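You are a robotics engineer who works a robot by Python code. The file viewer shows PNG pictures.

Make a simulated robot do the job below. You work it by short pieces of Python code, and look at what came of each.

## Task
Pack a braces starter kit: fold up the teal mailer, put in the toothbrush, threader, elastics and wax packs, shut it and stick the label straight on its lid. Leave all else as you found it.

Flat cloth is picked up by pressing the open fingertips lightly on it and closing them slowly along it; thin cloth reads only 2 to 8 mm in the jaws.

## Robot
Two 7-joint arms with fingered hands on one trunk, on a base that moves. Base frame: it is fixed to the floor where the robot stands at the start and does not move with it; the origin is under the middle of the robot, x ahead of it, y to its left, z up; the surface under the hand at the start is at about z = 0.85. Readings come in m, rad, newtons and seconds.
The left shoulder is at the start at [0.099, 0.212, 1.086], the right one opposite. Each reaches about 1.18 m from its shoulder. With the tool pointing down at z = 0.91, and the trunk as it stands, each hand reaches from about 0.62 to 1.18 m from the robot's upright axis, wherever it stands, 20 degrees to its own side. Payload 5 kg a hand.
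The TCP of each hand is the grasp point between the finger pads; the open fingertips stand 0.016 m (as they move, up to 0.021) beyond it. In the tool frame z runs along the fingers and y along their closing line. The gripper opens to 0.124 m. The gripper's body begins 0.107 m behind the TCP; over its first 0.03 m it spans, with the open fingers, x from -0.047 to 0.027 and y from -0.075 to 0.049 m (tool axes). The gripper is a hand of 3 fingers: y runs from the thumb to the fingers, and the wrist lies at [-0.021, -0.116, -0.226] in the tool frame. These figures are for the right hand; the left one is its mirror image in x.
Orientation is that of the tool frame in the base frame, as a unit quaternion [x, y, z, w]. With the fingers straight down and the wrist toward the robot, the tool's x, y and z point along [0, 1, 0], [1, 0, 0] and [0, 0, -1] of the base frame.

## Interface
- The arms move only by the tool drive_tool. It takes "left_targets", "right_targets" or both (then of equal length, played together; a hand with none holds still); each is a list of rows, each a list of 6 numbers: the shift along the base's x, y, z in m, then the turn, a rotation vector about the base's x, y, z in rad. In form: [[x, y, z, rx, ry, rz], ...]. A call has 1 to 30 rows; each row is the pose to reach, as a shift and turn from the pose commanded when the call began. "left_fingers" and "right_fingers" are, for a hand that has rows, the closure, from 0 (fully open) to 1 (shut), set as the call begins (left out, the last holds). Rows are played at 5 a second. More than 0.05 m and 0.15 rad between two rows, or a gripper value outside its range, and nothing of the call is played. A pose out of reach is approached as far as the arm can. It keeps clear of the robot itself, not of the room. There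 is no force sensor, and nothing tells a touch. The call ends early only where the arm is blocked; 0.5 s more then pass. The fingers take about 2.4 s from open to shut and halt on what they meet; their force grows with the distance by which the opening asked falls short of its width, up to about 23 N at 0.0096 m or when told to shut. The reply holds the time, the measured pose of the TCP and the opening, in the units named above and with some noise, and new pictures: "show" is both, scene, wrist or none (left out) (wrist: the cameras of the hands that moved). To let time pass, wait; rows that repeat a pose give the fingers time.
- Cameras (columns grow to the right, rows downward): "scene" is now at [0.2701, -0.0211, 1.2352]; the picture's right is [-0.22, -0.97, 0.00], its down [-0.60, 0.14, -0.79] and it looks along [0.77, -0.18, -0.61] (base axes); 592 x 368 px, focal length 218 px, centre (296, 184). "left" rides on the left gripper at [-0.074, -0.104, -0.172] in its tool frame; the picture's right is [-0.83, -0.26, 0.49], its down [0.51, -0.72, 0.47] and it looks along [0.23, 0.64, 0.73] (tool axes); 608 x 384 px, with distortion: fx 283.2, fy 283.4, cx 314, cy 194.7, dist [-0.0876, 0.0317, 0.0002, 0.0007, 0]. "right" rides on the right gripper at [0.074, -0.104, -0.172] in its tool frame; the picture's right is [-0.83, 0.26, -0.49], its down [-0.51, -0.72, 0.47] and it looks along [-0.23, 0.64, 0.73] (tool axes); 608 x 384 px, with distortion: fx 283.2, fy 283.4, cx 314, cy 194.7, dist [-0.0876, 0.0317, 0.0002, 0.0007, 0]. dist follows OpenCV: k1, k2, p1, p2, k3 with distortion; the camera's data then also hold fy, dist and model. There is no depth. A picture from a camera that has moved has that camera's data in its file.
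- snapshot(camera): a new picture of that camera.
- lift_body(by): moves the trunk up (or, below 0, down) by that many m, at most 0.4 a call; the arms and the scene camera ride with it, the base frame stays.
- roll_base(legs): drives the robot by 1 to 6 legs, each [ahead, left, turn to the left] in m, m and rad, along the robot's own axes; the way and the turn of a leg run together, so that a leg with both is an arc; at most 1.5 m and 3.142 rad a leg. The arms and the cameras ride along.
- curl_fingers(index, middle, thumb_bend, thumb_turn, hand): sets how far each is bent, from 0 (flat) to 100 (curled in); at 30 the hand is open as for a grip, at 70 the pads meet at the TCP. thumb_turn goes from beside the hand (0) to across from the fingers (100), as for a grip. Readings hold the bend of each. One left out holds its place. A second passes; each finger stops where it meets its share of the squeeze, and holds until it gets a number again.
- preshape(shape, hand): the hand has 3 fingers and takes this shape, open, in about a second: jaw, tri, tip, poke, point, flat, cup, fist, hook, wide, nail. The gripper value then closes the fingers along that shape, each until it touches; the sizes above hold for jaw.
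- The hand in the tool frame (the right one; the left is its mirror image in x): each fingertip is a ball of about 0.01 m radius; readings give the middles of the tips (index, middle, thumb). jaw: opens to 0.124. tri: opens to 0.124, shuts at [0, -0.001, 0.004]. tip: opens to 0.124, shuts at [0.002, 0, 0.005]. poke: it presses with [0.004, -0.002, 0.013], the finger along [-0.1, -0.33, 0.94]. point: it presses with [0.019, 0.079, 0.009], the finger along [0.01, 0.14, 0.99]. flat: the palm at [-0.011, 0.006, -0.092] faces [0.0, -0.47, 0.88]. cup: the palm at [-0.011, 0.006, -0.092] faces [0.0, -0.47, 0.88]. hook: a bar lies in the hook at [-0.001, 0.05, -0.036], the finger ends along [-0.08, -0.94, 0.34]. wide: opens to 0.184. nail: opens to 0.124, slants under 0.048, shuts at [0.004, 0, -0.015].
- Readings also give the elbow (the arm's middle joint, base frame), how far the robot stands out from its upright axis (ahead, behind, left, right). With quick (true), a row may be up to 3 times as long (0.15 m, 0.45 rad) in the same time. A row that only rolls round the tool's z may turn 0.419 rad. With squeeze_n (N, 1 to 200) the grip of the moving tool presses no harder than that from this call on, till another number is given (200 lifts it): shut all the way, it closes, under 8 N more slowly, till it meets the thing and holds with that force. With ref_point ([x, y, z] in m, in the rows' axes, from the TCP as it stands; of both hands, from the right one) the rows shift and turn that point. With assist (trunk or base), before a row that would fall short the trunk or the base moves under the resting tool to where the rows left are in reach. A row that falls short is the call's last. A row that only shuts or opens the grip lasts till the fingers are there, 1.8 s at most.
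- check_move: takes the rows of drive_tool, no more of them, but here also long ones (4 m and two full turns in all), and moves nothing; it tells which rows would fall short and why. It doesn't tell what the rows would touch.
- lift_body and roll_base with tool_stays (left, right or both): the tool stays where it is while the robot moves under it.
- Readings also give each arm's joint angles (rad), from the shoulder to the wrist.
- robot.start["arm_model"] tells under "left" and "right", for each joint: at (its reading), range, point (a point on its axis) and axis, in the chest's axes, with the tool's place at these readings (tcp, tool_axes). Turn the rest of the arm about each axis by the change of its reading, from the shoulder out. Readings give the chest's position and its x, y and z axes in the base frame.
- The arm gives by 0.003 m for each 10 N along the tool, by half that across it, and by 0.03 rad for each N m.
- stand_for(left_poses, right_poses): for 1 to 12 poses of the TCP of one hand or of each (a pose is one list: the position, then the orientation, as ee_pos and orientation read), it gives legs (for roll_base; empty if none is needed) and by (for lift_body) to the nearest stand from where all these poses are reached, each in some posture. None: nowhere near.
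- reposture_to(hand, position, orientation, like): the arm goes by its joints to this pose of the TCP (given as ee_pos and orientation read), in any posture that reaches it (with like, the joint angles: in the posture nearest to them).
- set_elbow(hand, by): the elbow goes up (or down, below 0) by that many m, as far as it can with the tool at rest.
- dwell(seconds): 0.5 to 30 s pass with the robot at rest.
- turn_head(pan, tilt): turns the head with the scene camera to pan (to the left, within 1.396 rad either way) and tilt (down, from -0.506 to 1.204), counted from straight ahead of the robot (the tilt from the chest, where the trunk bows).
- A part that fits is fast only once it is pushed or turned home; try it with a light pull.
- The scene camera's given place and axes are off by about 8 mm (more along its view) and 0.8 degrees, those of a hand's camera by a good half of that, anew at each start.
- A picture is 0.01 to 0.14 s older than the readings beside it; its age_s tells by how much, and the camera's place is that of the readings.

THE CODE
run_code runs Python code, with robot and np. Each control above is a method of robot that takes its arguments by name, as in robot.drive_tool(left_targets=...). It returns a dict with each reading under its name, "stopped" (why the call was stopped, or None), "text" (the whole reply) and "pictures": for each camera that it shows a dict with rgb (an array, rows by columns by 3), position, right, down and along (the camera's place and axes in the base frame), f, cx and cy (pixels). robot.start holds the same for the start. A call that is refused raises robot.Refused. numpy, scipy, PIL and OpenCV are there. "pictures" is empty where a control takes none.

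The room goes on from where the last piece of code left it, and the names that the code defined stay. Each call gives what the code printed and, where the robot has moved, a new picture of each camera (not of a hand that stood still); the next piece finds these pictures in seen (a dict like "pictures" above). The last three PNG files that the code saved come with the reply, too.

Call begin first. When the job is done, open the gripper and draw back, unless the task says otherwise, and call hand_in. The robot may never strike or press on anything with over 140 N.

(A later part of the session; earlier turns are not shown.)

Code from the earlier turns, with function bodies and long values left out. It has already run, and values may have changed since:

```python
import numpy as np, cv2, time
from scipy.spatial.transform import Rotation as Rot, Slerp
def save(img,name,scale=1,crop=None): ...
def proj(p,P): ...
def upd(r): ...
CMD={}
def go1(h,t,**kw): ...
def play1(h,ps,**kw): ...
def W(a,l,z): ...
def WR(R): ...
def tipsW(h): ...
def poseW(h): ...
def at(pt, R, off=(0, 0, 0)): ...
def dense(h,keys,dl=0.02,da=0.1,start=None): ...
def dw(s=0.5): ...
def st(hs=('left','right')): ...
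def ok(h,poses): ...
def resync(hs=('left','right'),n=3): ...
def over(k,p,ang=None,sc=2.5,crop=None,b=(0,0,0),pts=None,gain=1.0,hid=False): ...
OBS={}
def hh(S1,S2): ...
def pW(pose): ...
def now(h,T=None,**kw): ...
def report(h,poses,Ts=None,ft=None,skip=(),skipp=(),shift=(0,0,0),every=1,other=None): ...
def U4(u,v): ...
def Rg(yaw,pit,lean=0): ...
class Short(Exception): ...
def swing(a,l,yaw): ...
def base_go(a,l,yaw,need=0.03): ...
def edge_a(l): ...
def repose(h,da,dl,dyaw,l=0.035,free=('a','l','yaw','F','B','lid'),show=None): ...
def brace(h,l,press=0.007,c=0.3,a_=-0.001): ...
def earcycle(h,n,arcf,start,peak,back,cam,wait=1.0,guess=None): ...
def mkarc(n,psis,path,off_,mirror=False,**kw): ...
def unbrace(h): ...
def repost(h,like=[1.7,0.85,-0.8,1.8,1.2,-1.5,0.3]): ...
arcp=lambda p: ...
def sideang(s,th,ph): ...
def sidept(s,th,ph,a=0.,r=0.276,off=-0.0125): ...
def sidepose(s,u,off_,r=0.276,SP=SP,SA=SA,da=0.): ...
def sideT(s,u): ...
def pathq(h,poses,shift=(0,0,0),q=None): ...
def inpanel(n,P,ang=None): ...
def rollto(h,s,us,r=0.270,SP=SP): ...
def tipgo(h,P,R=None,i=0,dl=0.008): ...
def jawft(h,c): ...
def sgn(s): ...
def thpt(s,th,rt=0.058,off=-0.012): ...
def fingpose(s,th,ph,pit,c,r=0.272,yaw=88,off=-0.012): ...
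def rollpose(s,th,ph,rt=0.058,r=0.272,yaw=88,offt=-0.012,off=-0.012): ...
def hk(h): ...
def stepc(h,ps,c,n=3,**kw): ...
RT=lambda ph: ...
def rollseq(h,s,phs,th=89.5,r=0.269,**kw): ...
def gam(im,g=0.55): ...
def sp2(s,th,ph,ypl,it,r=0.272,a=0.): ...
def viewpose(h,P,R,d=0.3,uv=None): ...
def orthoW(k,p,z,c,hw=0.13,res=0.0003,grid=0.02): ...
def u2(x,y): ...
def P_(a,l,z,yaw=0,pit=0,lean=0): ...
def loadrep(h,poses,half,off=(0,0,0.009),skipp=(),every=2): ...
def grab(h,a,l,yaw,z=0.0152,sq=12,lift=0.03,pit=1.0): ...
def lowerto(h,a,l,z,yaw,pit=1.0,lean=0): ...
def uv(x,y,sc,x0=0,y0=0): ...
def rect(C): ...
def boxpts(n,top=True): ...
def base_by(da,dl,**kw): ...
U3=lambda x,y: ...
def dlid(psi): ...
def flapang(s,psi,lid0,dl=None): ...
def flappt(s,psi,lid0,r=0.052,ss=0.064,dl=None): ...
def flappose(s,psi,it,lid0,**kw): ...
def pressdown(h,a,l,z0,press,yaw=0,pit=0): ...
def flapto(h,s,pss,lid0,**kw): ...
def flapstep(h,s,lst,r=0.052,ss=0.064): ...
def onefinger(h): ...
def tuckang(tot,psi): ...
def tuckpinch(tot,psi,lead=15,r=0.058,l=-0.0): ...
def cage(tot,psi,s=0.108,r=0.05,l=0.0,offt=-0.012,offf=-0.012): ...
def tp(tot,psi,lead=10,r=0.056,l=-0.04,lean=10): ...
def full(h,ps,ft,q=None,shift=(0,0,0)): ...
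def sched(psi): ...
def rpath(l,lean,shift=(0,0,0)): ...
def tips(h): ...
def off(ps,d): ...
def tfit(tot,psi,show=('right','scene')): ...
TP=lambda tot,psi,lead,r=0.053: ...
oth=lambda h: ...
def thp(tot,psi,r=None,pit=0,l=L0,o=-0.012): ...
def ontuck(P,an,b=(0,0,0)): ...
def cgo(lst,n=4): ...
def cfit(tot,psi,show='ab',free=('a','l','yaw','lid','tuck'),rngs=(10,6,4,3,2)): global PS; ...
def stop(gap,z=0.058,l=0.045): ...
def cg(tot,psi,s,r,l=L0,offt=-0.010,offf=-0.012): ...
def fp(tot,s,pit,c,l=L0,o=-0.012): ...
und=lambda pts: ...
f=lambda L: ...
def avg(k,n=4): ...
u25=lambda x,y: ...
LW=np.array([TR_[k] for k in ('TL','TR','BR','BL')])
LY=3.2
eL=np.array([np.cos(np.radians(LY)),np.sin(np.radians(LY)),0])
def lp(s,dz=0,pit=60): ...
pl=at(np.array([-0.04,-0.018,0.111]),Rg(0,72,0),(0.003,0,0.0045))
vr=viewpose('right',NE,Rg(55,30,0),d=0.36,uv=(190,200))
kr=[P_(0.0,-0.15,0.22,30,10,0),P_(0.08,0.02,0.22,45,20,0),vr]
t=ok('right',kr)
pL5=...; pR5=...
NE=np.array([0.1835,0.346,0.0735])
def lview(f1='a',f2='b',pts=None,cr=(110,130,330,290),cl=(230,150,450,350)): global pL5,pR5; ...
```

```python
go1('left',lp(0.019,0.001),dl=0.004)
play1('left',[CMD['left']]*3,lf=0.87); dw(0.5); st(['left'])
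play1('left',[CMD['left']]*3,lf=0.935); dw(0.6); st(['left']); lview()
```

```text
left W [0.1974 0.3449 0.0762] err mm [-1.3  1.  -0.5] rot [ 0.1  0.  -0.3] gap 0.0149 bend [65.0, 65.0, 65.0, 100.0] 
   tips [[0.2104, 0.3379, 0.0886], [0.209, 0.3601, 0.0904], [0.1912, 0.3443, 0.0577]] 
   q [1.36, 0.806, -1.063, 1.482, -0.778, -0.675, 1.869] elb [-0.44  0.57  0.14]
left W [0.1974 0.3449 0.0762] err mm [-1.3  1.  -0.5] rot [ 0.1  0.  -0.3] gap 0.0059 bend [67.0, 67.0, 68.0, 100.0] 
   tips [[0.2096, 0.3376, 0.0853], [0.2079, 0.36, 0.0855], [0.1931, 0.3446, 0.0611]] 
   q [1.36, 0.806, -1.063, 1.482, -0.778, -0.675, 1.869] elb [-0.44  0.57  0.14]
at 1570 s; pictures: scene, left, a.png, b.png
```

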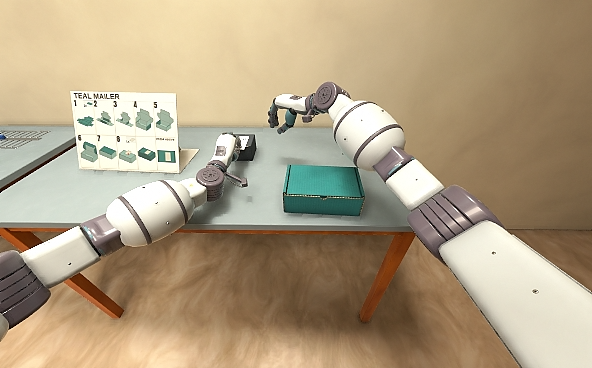

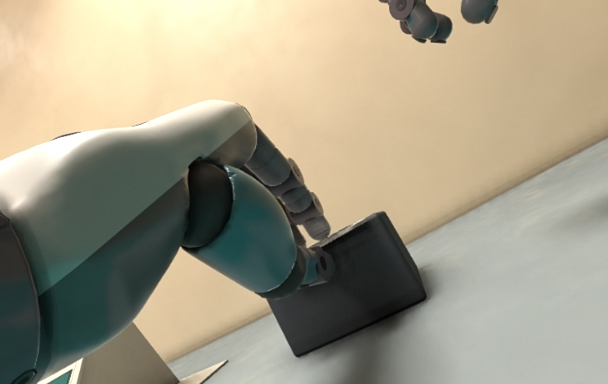

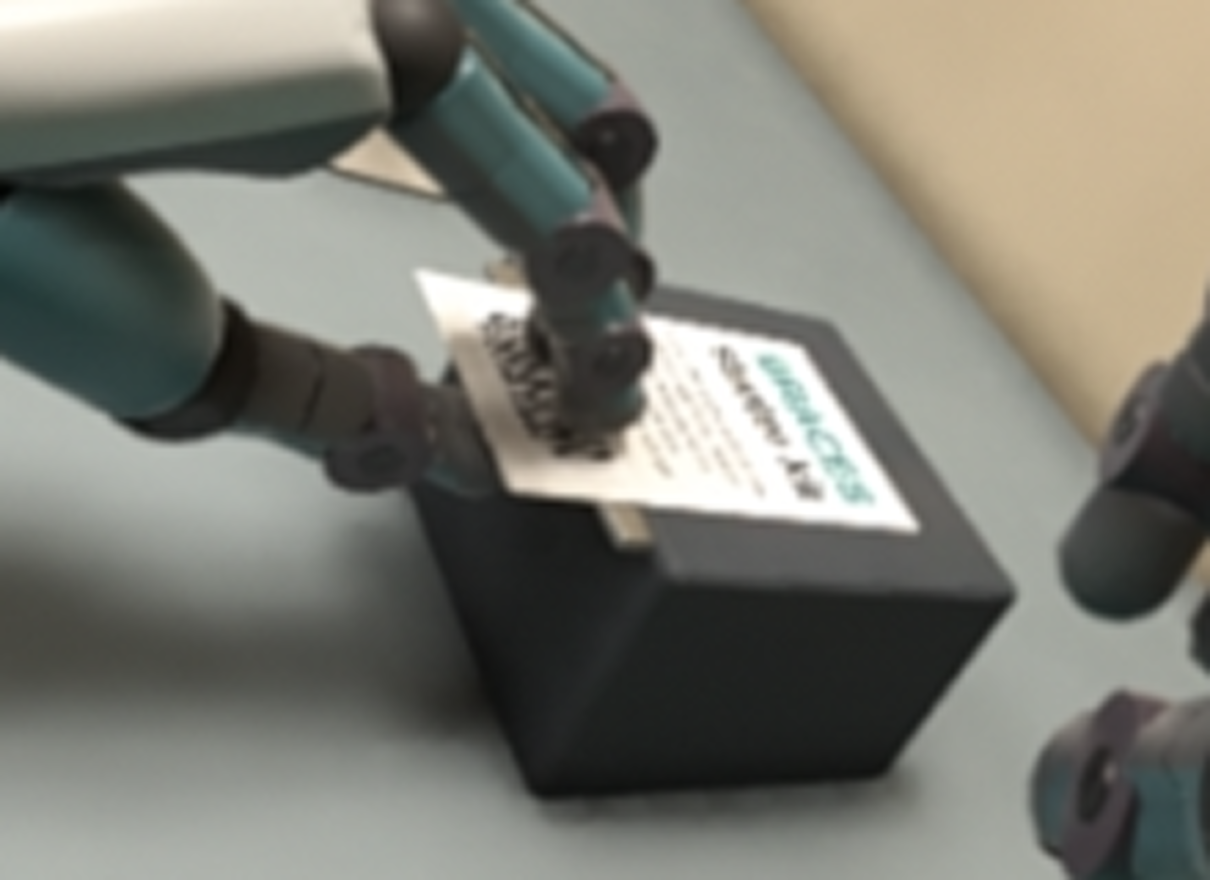

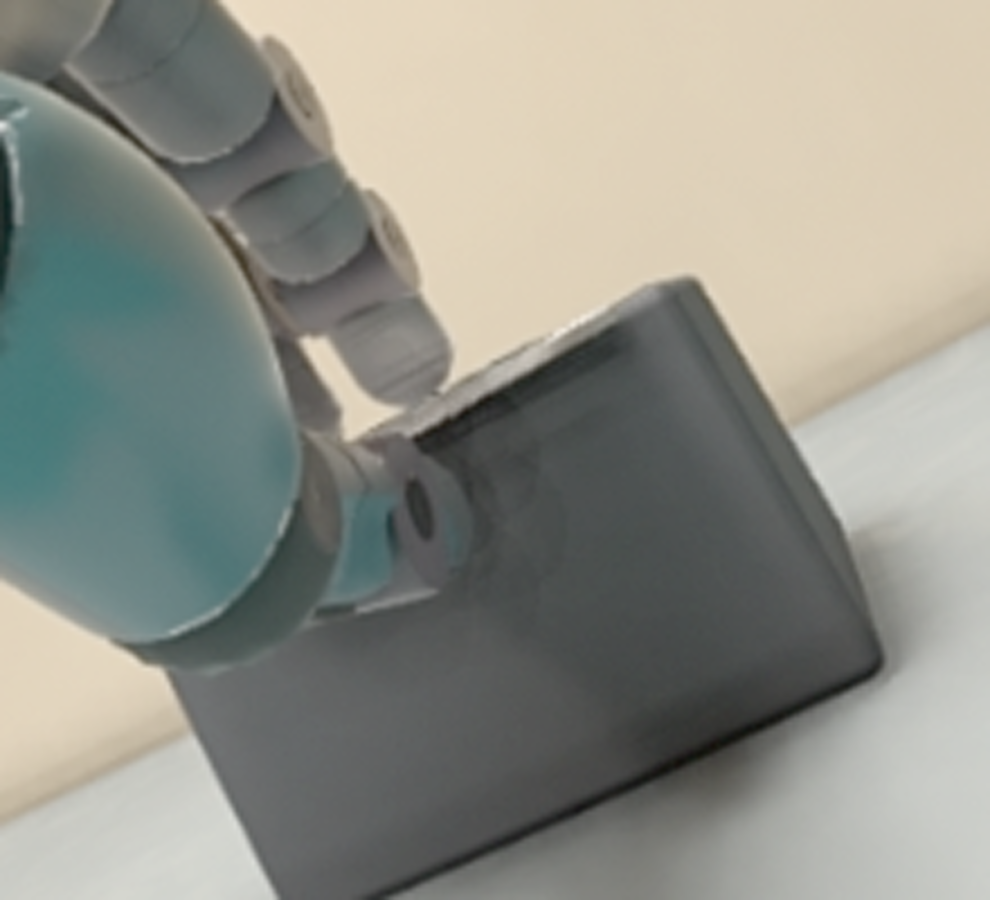

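```python
play1('left',[CMD['left']]*5,lf=1.0,squeeze_n=15); dw(0.8); st(['left'])
go1('left',lp(0.017,0.006),dl=0.002); dw(0.6); st(['left']); lview()
```

```text
left W [0.198  0.3449 0.0774] err mm [-0.7  1.1  0.7] rot [ 0.4 -0.7 -0.2] gap 0.0008 bend [69.0, 69.0, 71.0, 100.0] 
   tips [[0.208, 0.337, 0.0838], [0.2066, 0.36, 0.0848], [0.1954, 0.3452, 0.0677]] 
   q [1.354, 0.805, -1.059, 1.48, -0.801, -0.679, 1.881] elb [-0.44  0.57  0.14]
left W [0.1963 0.343  0.0837] err mm [-0.4 -0.7  2. ] rot [ 0.2 -0.3 -0.3] gap 0.0003 bend [70.0, 69.0, 71.0, 100.0] 
   tips [[0.2064, 0.3351, 0.09], [0.205, 0.3581, 0.091], [0.1938, 0.3429, 0.0744]] 
   q [1.36, 0.812, -1.059, 1.497, -0.775, -0.682, 1.859] elb [-0.44  0.57  0.15]
at 1574 s; pictures: scene, left, a.png, b.png
```

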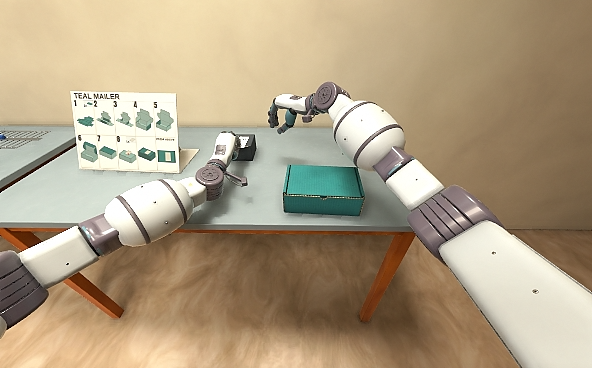

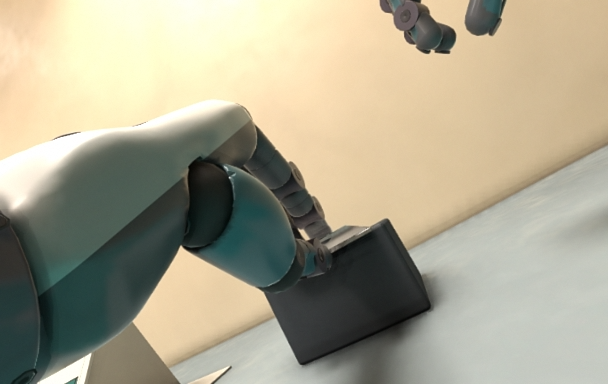

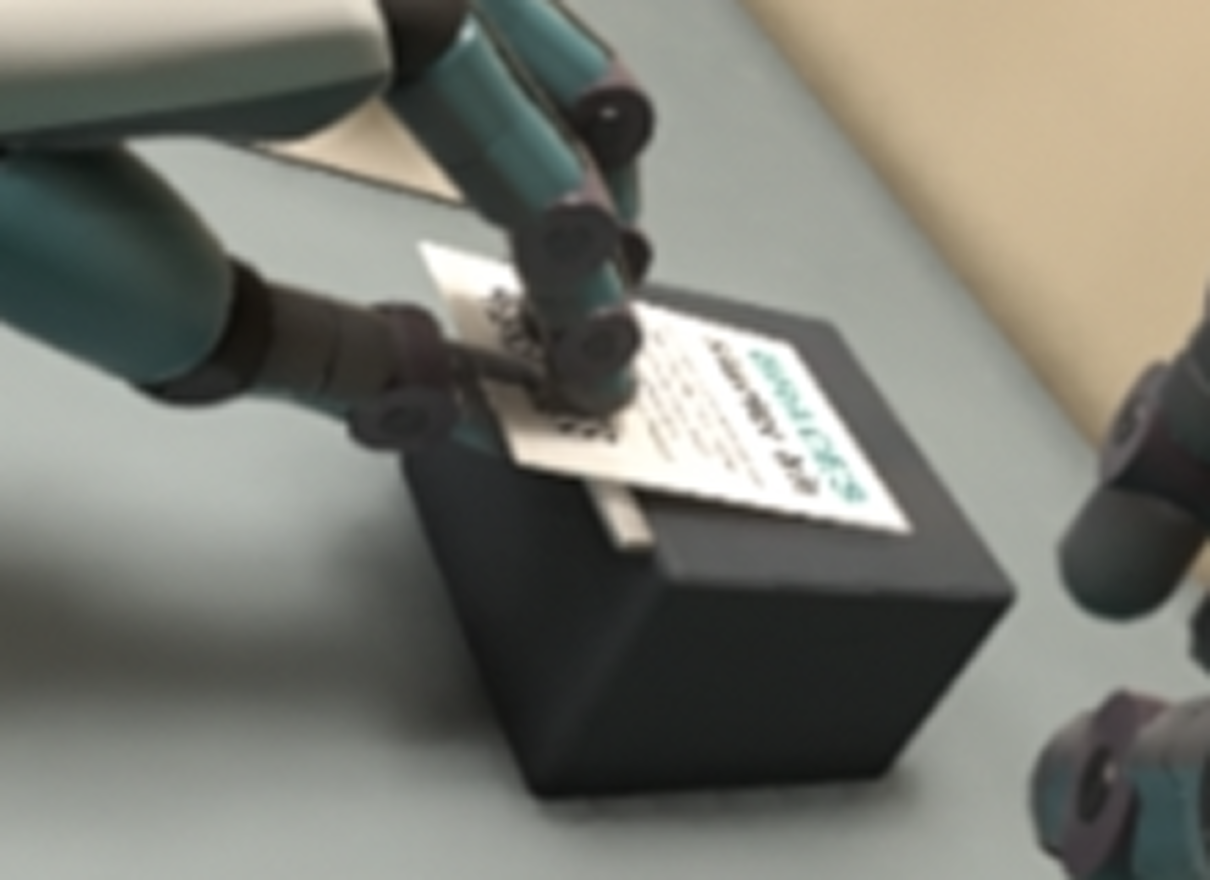

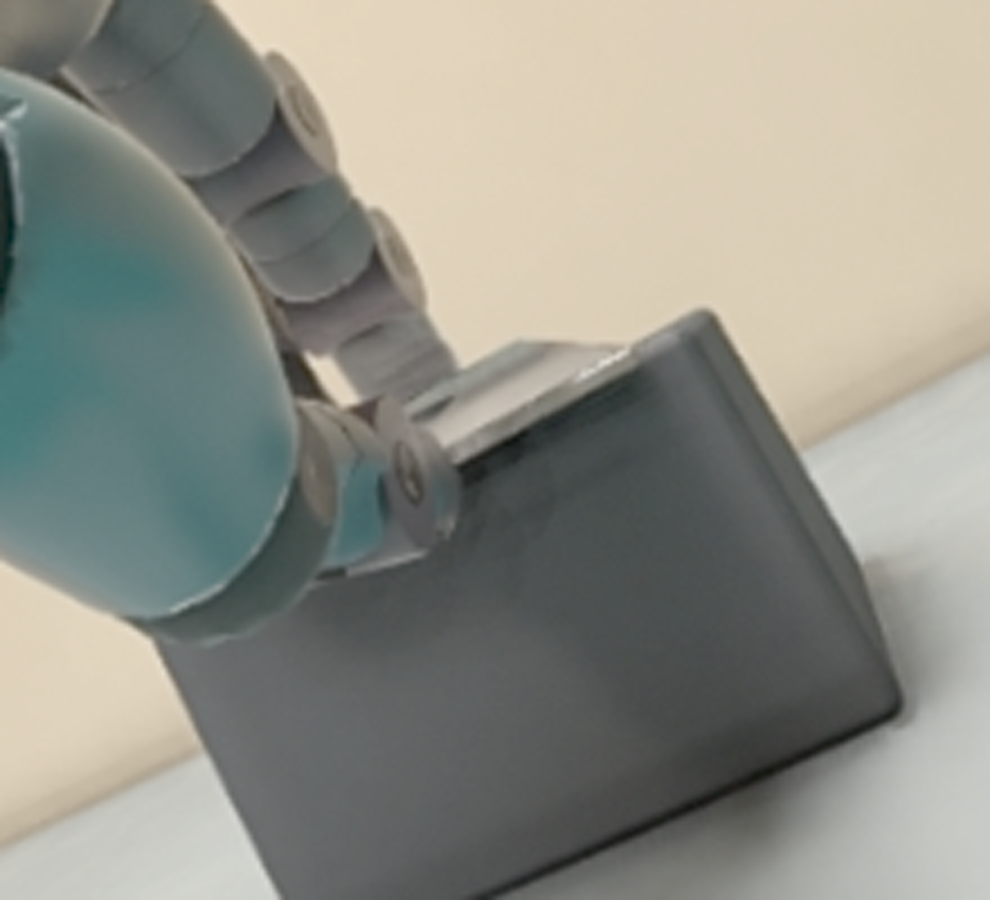

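```python
go1('left',lp(0.022,0.025),dl=0.004); dw(0.5); lview('c','b',cr=(110,100,330,260))
go1('left',lp(0.03,0.055),dl=0.004); dw(0.8); st(['left']); lview(cr=(110,100,330,260))
```

```text
left W [0.2083 0.3441 0.1303] err mm [-1.5 -0.4 -0.5] rot [ 0.1  0.  -0.3] gap 0.0 bend [70.0, 70.0, 71.0, 100.0] 
   tips [[0.2171, 0.3371, 0.1349], [0.2154, 0.3591, 0.1354], [0.2071, 0.3441, 0.1227]] 
   q [1.447, 0.827, -1.082, 1.511, -0.642, -0.675, 1.77] elb [-0.42  0.58  0.17]
at 1579 s; pictures: scene, left, c.png, a.png, b.png
```

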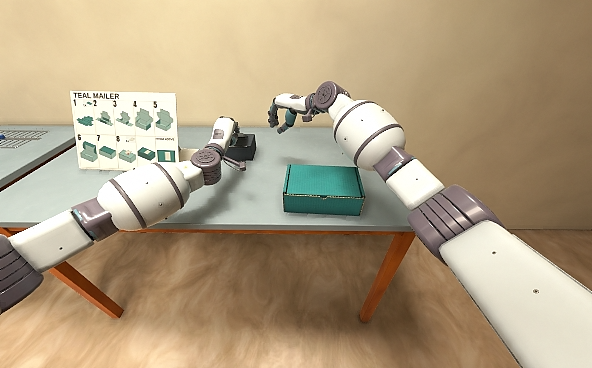

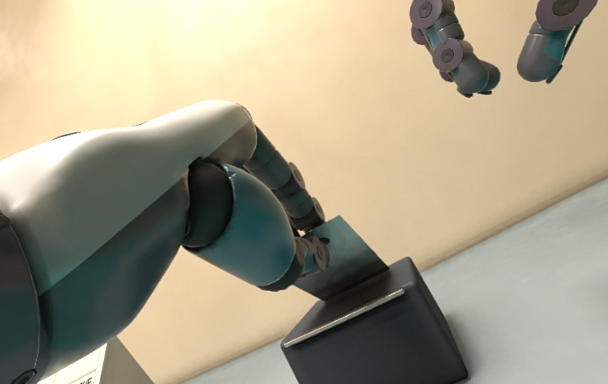

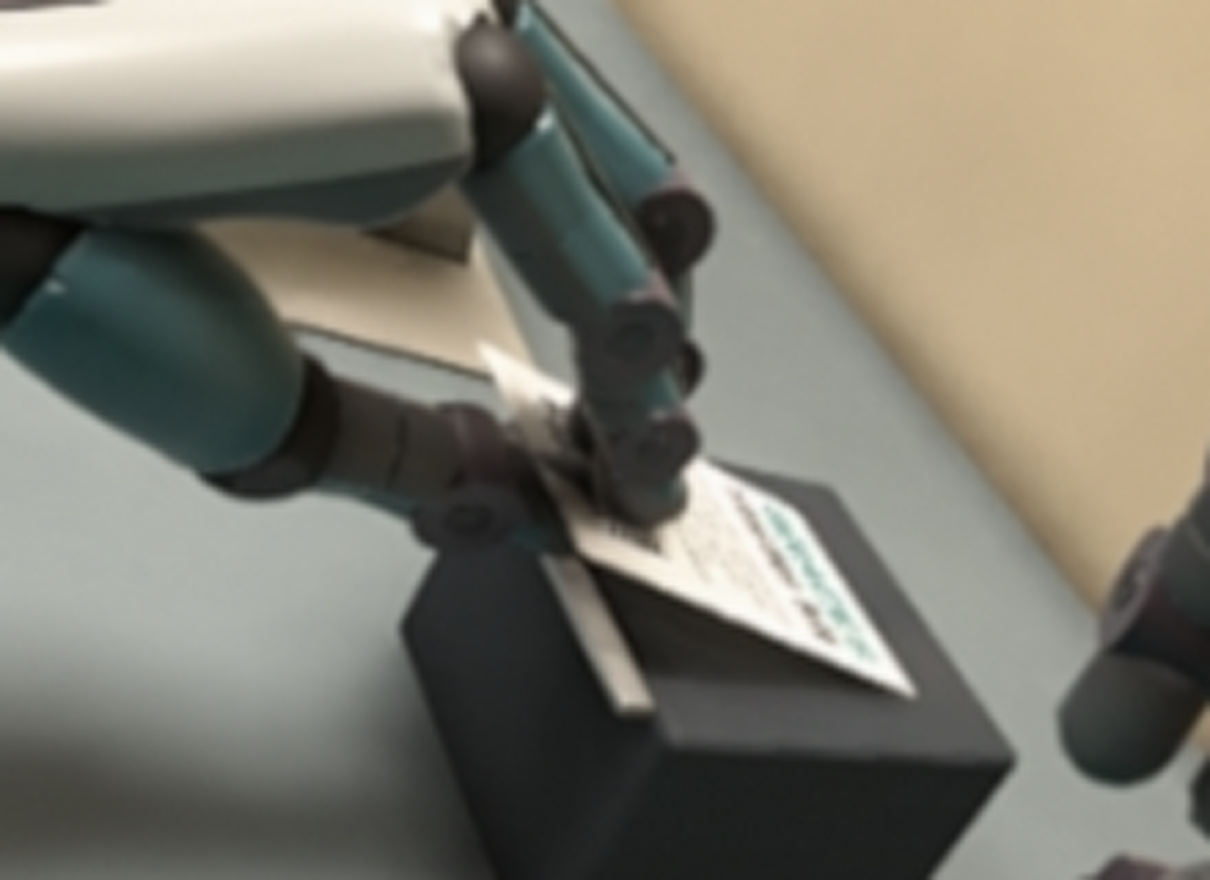

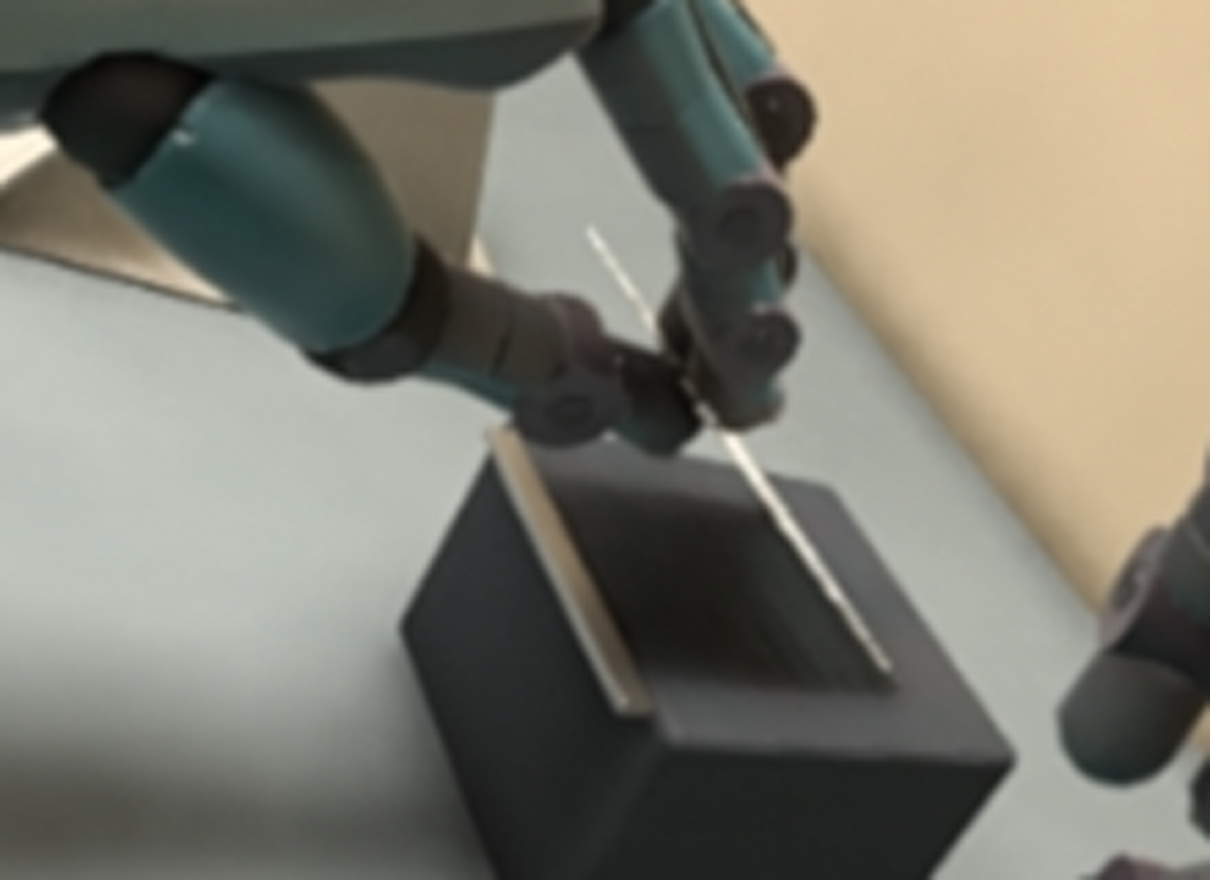

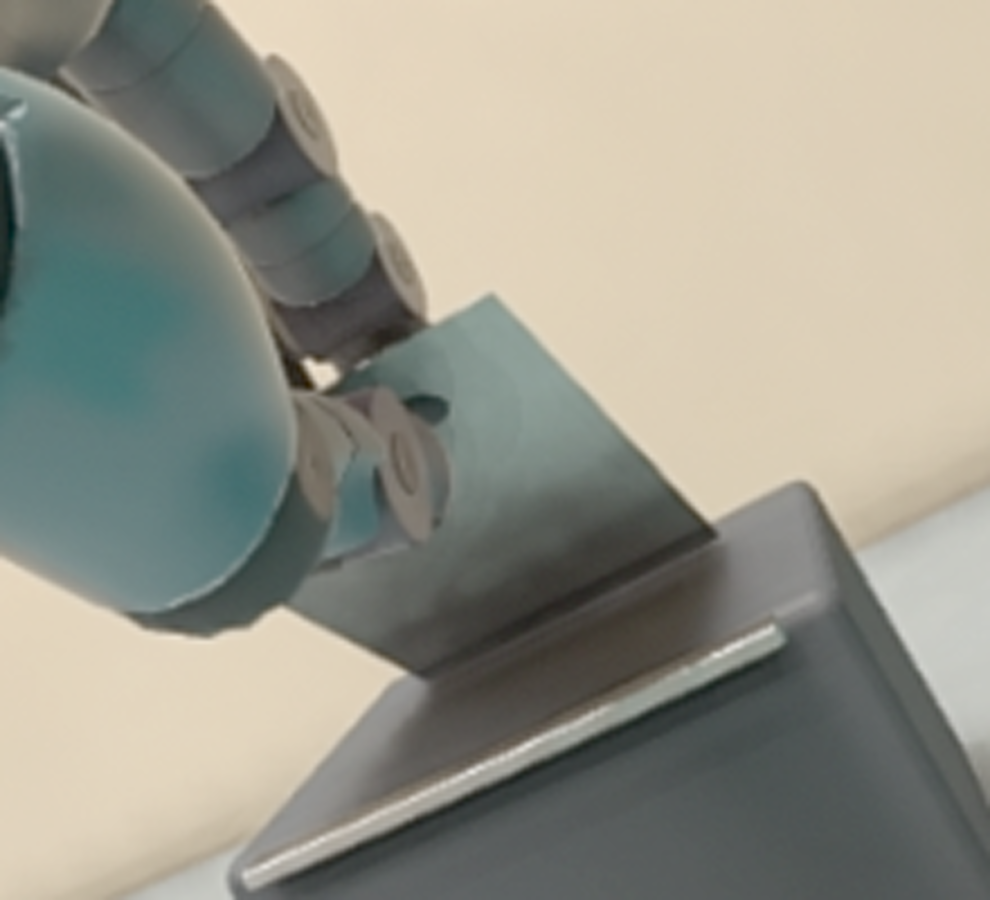

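```python
go1('left',lp(0.03,0.07,pit=68),dl=0.004,da=0.03); dw(0.8); st(['left']); pA=avg('left',3); pAr=avg('right',3)
dw(6); st(['left']); pB=avg('left',3); pBr=avg('right',3)
c_=lambda p:cv2.resize(gam(p['rgb'][190:330,270:430]),None,fx=4.5,fy=4.5,interpolation=cv2.INTER_CUBIC)
save(np.hstack([c_(pA),c_(pB)]),'a.png')
c2_=lambda p:cv2.resize(p['rgb'][110:250,170:330],None,fx=4.5,fy=4.5,interpolation=cv2.INTER_CUBIC)
save(np.hstack([c2_(pAr),c2_(pBr)]),'b.png')
```

```text
left W [0.2075 0.3428 0.1454] err mm [-2.  -1.6  0.2] rot [-0.   0.2 -0.5] gap 0.0 bend [70.0, 70.0, 71.0, 100.0] 
   tips [[0.2155, 0.3358, 0.1511], [0.2134, 0.3584, 0.1512], [0.2073, 0.3429, 0.1377]] 
   q [1.384, 0.799, -1.018, 1.491, -0.908, -0.688, 1.939] elb [-0.43  0.57  0.15]
left W [0.2075 0.3428 0.1455] err mm [-2.  -1.6  0.3] rot [-0.   0.2 -0.5] gap 0.0 bend [70.0, 70.0, 71.0, 100.0] 
   tips [[0.2154, 0.3343, 0.15], [0.2134, 0.3584, 0.1513], [0.207, 0.343, 0.1361]] 
   q [1.384, 0.799, -1.018, 1.491, -0.908, -0.688, 1.939] elb [-0.43  0.57  0.15]
at 1587 s; pictures: scene, left, a.png, b.png
```

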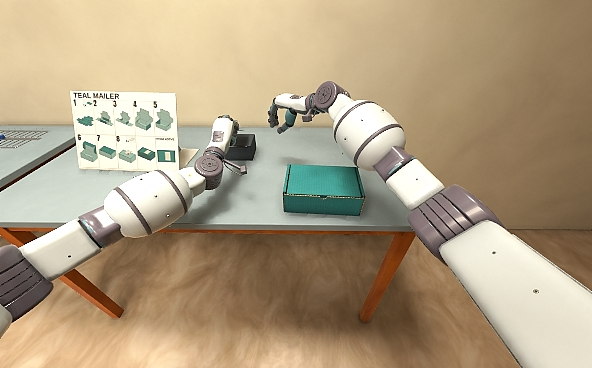

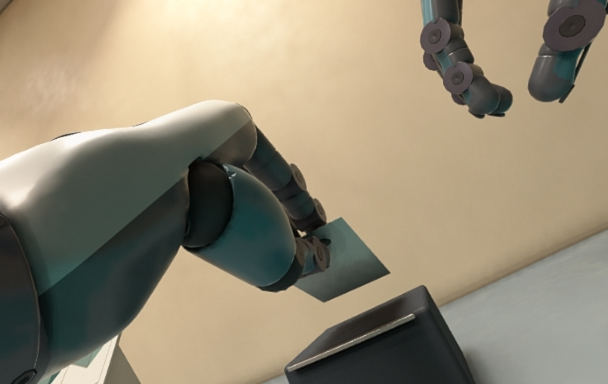

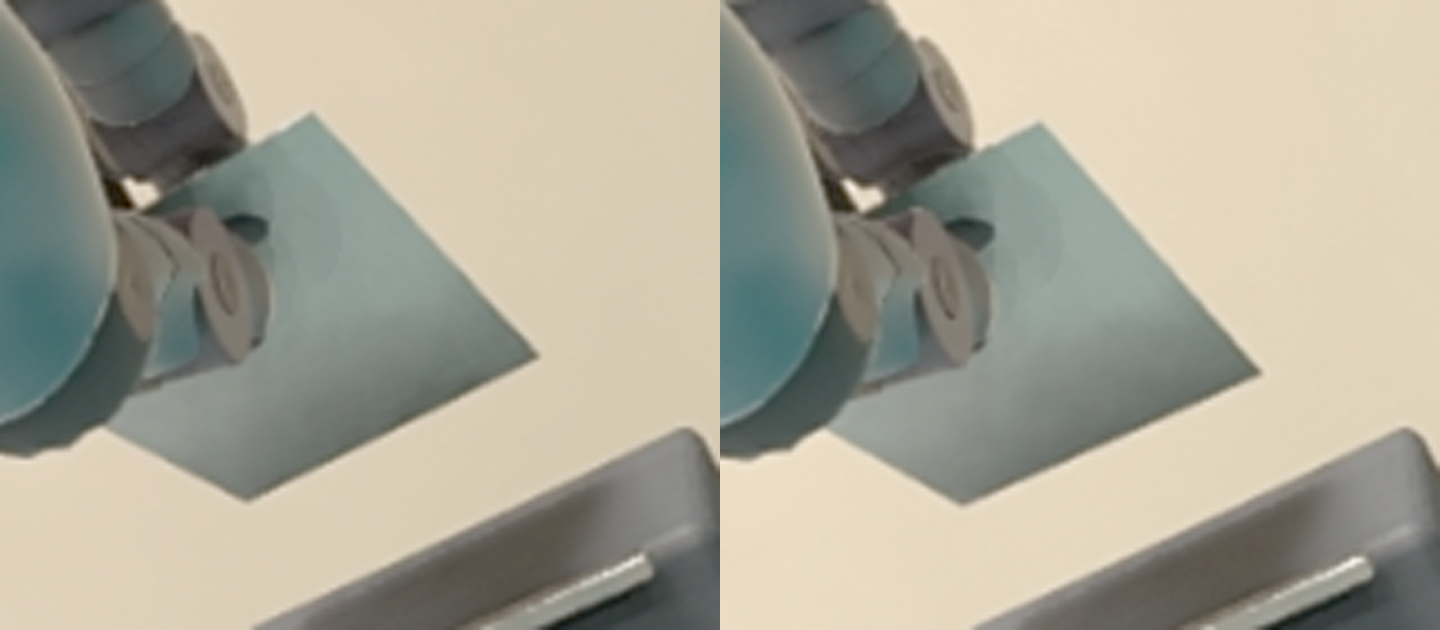

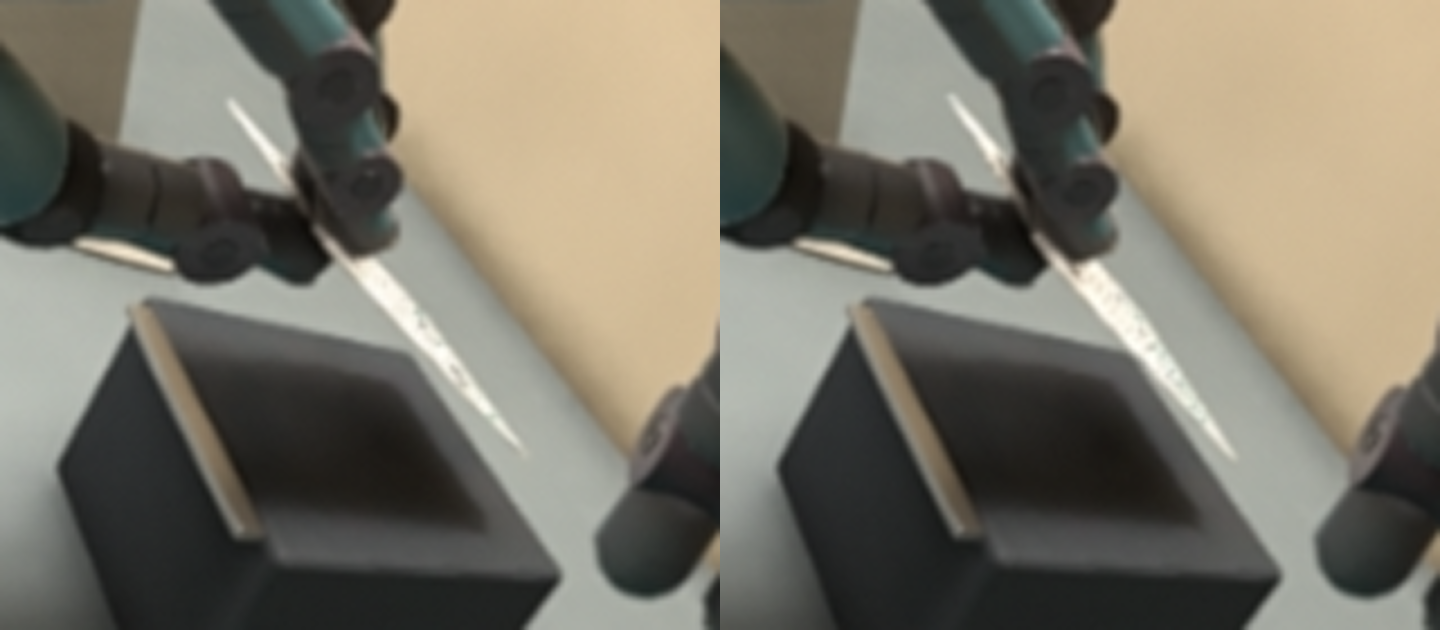

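```python
from scipy.optimize import least_squares
LWd,LLn=0.0760,0.1140
LC={'TL':(LLn/2,LWd/2,0),'TR':(LLn/2,-LWd/2,0),'BR':(-LLn/2,-LWd/2,0),'BL':(-LLn/2,LWd/2,0)}
def labfit(obs,x0):
    def res_(x):
        R=Rot.from_euler('ZYX',x[3:],degrees=True)
        return np.concatenate([np.ravel(proj(p,W(*(x[:3]+R.apply(LC[k])))))[:2]-np.array(u_) for p,k,u_ in obs])
    r=least_squares(res_,x0,x_scale=[.01,.01,.01,5,5,5]); print('label c',r.x[:3].round(4),'yaw,pitch,roll',r.x[3:].round(1),'res',r.fun.round(1)); return r.x
cu=lambda x,y,sc,x0,y0:((x+0.5)/sc-0.5+x0,(y+0.5)/sc-0.5+y0)
obs=[(pB,'BR',cu(1041-720,121,4.5,270,190)),(pB,'TR',cu(1262-720,373,4.5,270,190)),(pB,'TL',cu(962-720,506,4.5,270,190)),(pBr,'BL',cu(947-720,90,4.5,170,110)),(pBr,'TR',cu(1238-720,462,4.5,170,110))]
xl=labfit(obs,np.array([0.25,0.345,0.12,3,28,0]))
pT,RT=poseW('left'); Rl=Rot.from_euler('ZYX',xl[3:],degrees=True); LP=RT.inv().apply(xl[:3]-pT); LR=RT.inv()*Rl; print(LP.round(4),LR.as_matrix().round(2))
def labpose(far,tilt,yaw=0,roll=0):
    Rl=Rot.from_euler('ZYX',[yaw,tilt,roll],degrees=True); c=np.array(far)-Rl.apply([LLn/2,0,0]); RT=Rl*LR.inv()
    return (W(*(c-RT.apply(LP))),WR(RT))
for tilt in (25,20,16):
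    ps=labpose((0.057,-0.018,0.0865),tilt); print(tilt,pW(ps)[0].round(3),pW(ps)[1].as_matrix()[:,2].round(2)); report('left',[ps])
vr=viewpose('right',np.array([0.01,-0.018,0.09]),Rg(65,20,0),d=0.3,uv=(200,200)); print(pW(vr)[0].round(3))
kr=[P_(0.15,0.0,0.2,60,25,0),vr]; report('right',dense('right',kr),every=5,other=full('left',labpose((0.057,-0.018,0.12),22),None)[0])
```

```text
label c [0.2437 0.3483 0.131 ] yaw,pitch,roll [ 4.3 26.   2.8] res [ 0.1  0.2  0.7  0.3 -0.3  0.4 -0.5 -1.2  1.4  0.1]
[0.0038 0.0004 0.0393] [[ 0.02  1.   -0.04]
 [-0.07  0.04  1.  ]
 [ 1.   -0.02  0.07]]
25 [-0.031 -0.021  0.125] [ 0.93 -0.02 -0.36]
0 ik 0.000 mg 0.55 [ 1.2  0.4 -1.2  2.  -1.  -1.3  1.5] lid/thbT:21 F/thb:23 tuck/thb:26 
20 [-0.034 -0.021  0.117] [ 0.96 -0.02 -0.28]
0 ik 0.000 mg 0.59 [ 1.2  0.4 -1.2  1.9 -1.1 -1.3  1.6] F/thb:12 lid/thb:13 tuck/thb:15 
16 [-0.036 -0.021  0.11 ] [ 0.98 -0.02 -0.21]
0 ik 0.000 mg 0.63 [ 1.2  0.4 -1.2  1.9 -1.2 -1.3  1.6] F/thb:3 lid/thb:5 tuck/thb:6 
[ 0.072 -0.124  0.159]
0 ik 0.000 mg 0.56 [ 1.7  0.2 -0.8  1.   1.4 -0.8 -0.6] spR/arm:98 SR/arm:98 IR/arm:99 hh 19
5 ik 0.000 mg 0.71 [ 1.7  0.3 -0.8  1.1  1.5 -0.9 -0.6] lid/thbT:114 B/thbT:114 dL/thbT:126 hh 86
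10 ik 0.000 mg 0.84 [ 1.7  0.4 -0.8  1.2  1.5 -1.1 -0.6] B/thbT:102 lid/thbT:102 dR/thbT:128 hh 133
15 ik 0.000 mg 0.86 [ 1.6  0.6 -0.7  1.3  1.6 -1.1 -0.7] spR/thbT:62 IR/thbT:62 SR/thbT:62 hh 105
17 ik 0.000 mg 0.83 [ 1.5  0.6 -0.7  1.4  1.7 -1.2 -0.7] SR/thbT:54 spR/thbT:54 IR/thbT:56 hh 103
at 1587 s; pictures: none, as the robot has not moved
```

```python
kl=[lp(-0.05,0.10,pit=66),P_(0.04,0.22,0.19,0,66,0),P_(-0.02,0.06,0.18,0,67,0),labpose((0.057,-0.018,0.118),22)]
SRv=full('right',vr,None)[0]
report('left',dense('left',kl),every=4,other=SRv); t=ok('right',kr); t2=ok('left',kl); print(t,t2)
if t.startswith('every') and t2.startswith('every'):
    play1('right',dense('right',kr,dl=0.03),rf=0.94); play1('left',dense('left',kl,dl=0.02)); dw(0.5); st(); now('left'); print(hh(oth('left'),oth('right')))
    def labW():
        pT,RT=poseW('left'); return np.array([pT+RT.apply(LP+LR.apply(LC[k])) for k in ('TL','TR','BR','BL')])
    PS=[(k,avg(k,3)) for k in ('left','right','scene')]
    for (k,p),f in zip(PS,'abc'): save(over(k,p,sc=2.5 if k!='scene' else 6,crop=None if k!='scene' else (240,100,410,240),pts=labW()),f+'.png')
```

```text
0 ik 0.000 mg 0.97 [ 1.4  0.8 -1.   1.5 -0.9 -0.7  1.9] label/thbT:59 disp/thbT:63 table/arm:63 hh 341
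4 ik 0.000 mg 0.74 [ 1.3  0.9 -1.   1.8 -0.7 -0.8  1.8] label/thbT:99 table/arm:110 disp/thbT:118 hh 354
8 ik 0.000 mg 0.60 [ 1.3  0.9 -1.   1.9 -0.7 -0.9  1.7] SL/cam:91 spL/cam:92 F/cam:92 hh 327
12 ik 0.000 mg 0.47 [ 1.3  0.9 -1.1  2.  -0.7 -1.   1.6] F/cam:98 SL/cam:99 eFL/cam:100 hh 291
16 ik 0.000 mg 0.43 [ 1.3  0.8 -1.1  2.1 -0.7 -1.1  1.5] SL/thbT:83 spL/thbT:83 IL/thbT:85 hh 225
20 ik 0.000 mg 0.42 [ 1.3  0.6 -1.2  2.1 -0.8 -1.3  1.4] lid/thbT:77 F/thb:81 spL/thbT:82 hh 166
24 ik 0.000 mg 0.48 [ 1.3  0.5 -1.2  2.  -0.9 -1.3  1.5] lid/thbT:59 F/thb:60 tuck/thb:62 hh 120
26 ik 0.000 mg 0.54 [ 1.3  0.4 -1.2  2.  -1.  -1.3  1.5] F/thb:47 lid/thbT:47 tuck/thb:50 hh 103
every row is in reach every row is in reach
left W [-0.035  -0.0213  0.1546] err mm [-1.7 -0.3  3.2] rot [-0.1 -0.  -0.4] gap 0.0 bend [71.0, 70.0, 71.0, 100.0] 
   tips [[-0.028, -0.0301, 0.16], [-0.0285, -0.0058, 0.1602], [-0.0348, -0.0215, 0.1452]] 
   q [1.278, 0.45, -1.25, 1.983, -0.983, -1.323, 1.497] elb [-0.4   0.42  0.05]
right W [ 0.0707 -0.1224  0.1577] err mm [-1.   1.2 -1.6] rot [ 0.2  0.  -0.1] gap 0.0064 bend [67.0, 67.0, 68.0, 100.0] 
   tips [[0.0689, -0.1061, 0.1569], [0.0908, -0.1155, 0.1572], [0.0655, -0.1326, 0.1489]] 
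   q [1.539, 0.635, -0.702, 1.379, 1.653, -1.171, -0.719] elb [-0.38 -0.44  0.18]
left F/thb:51 lid/thbT:51 tuck/thb:53 dR/thb:96
0.10198785886494371
at 1597 s; pictures: scene, right, left, a.png, b.png, c.png
```

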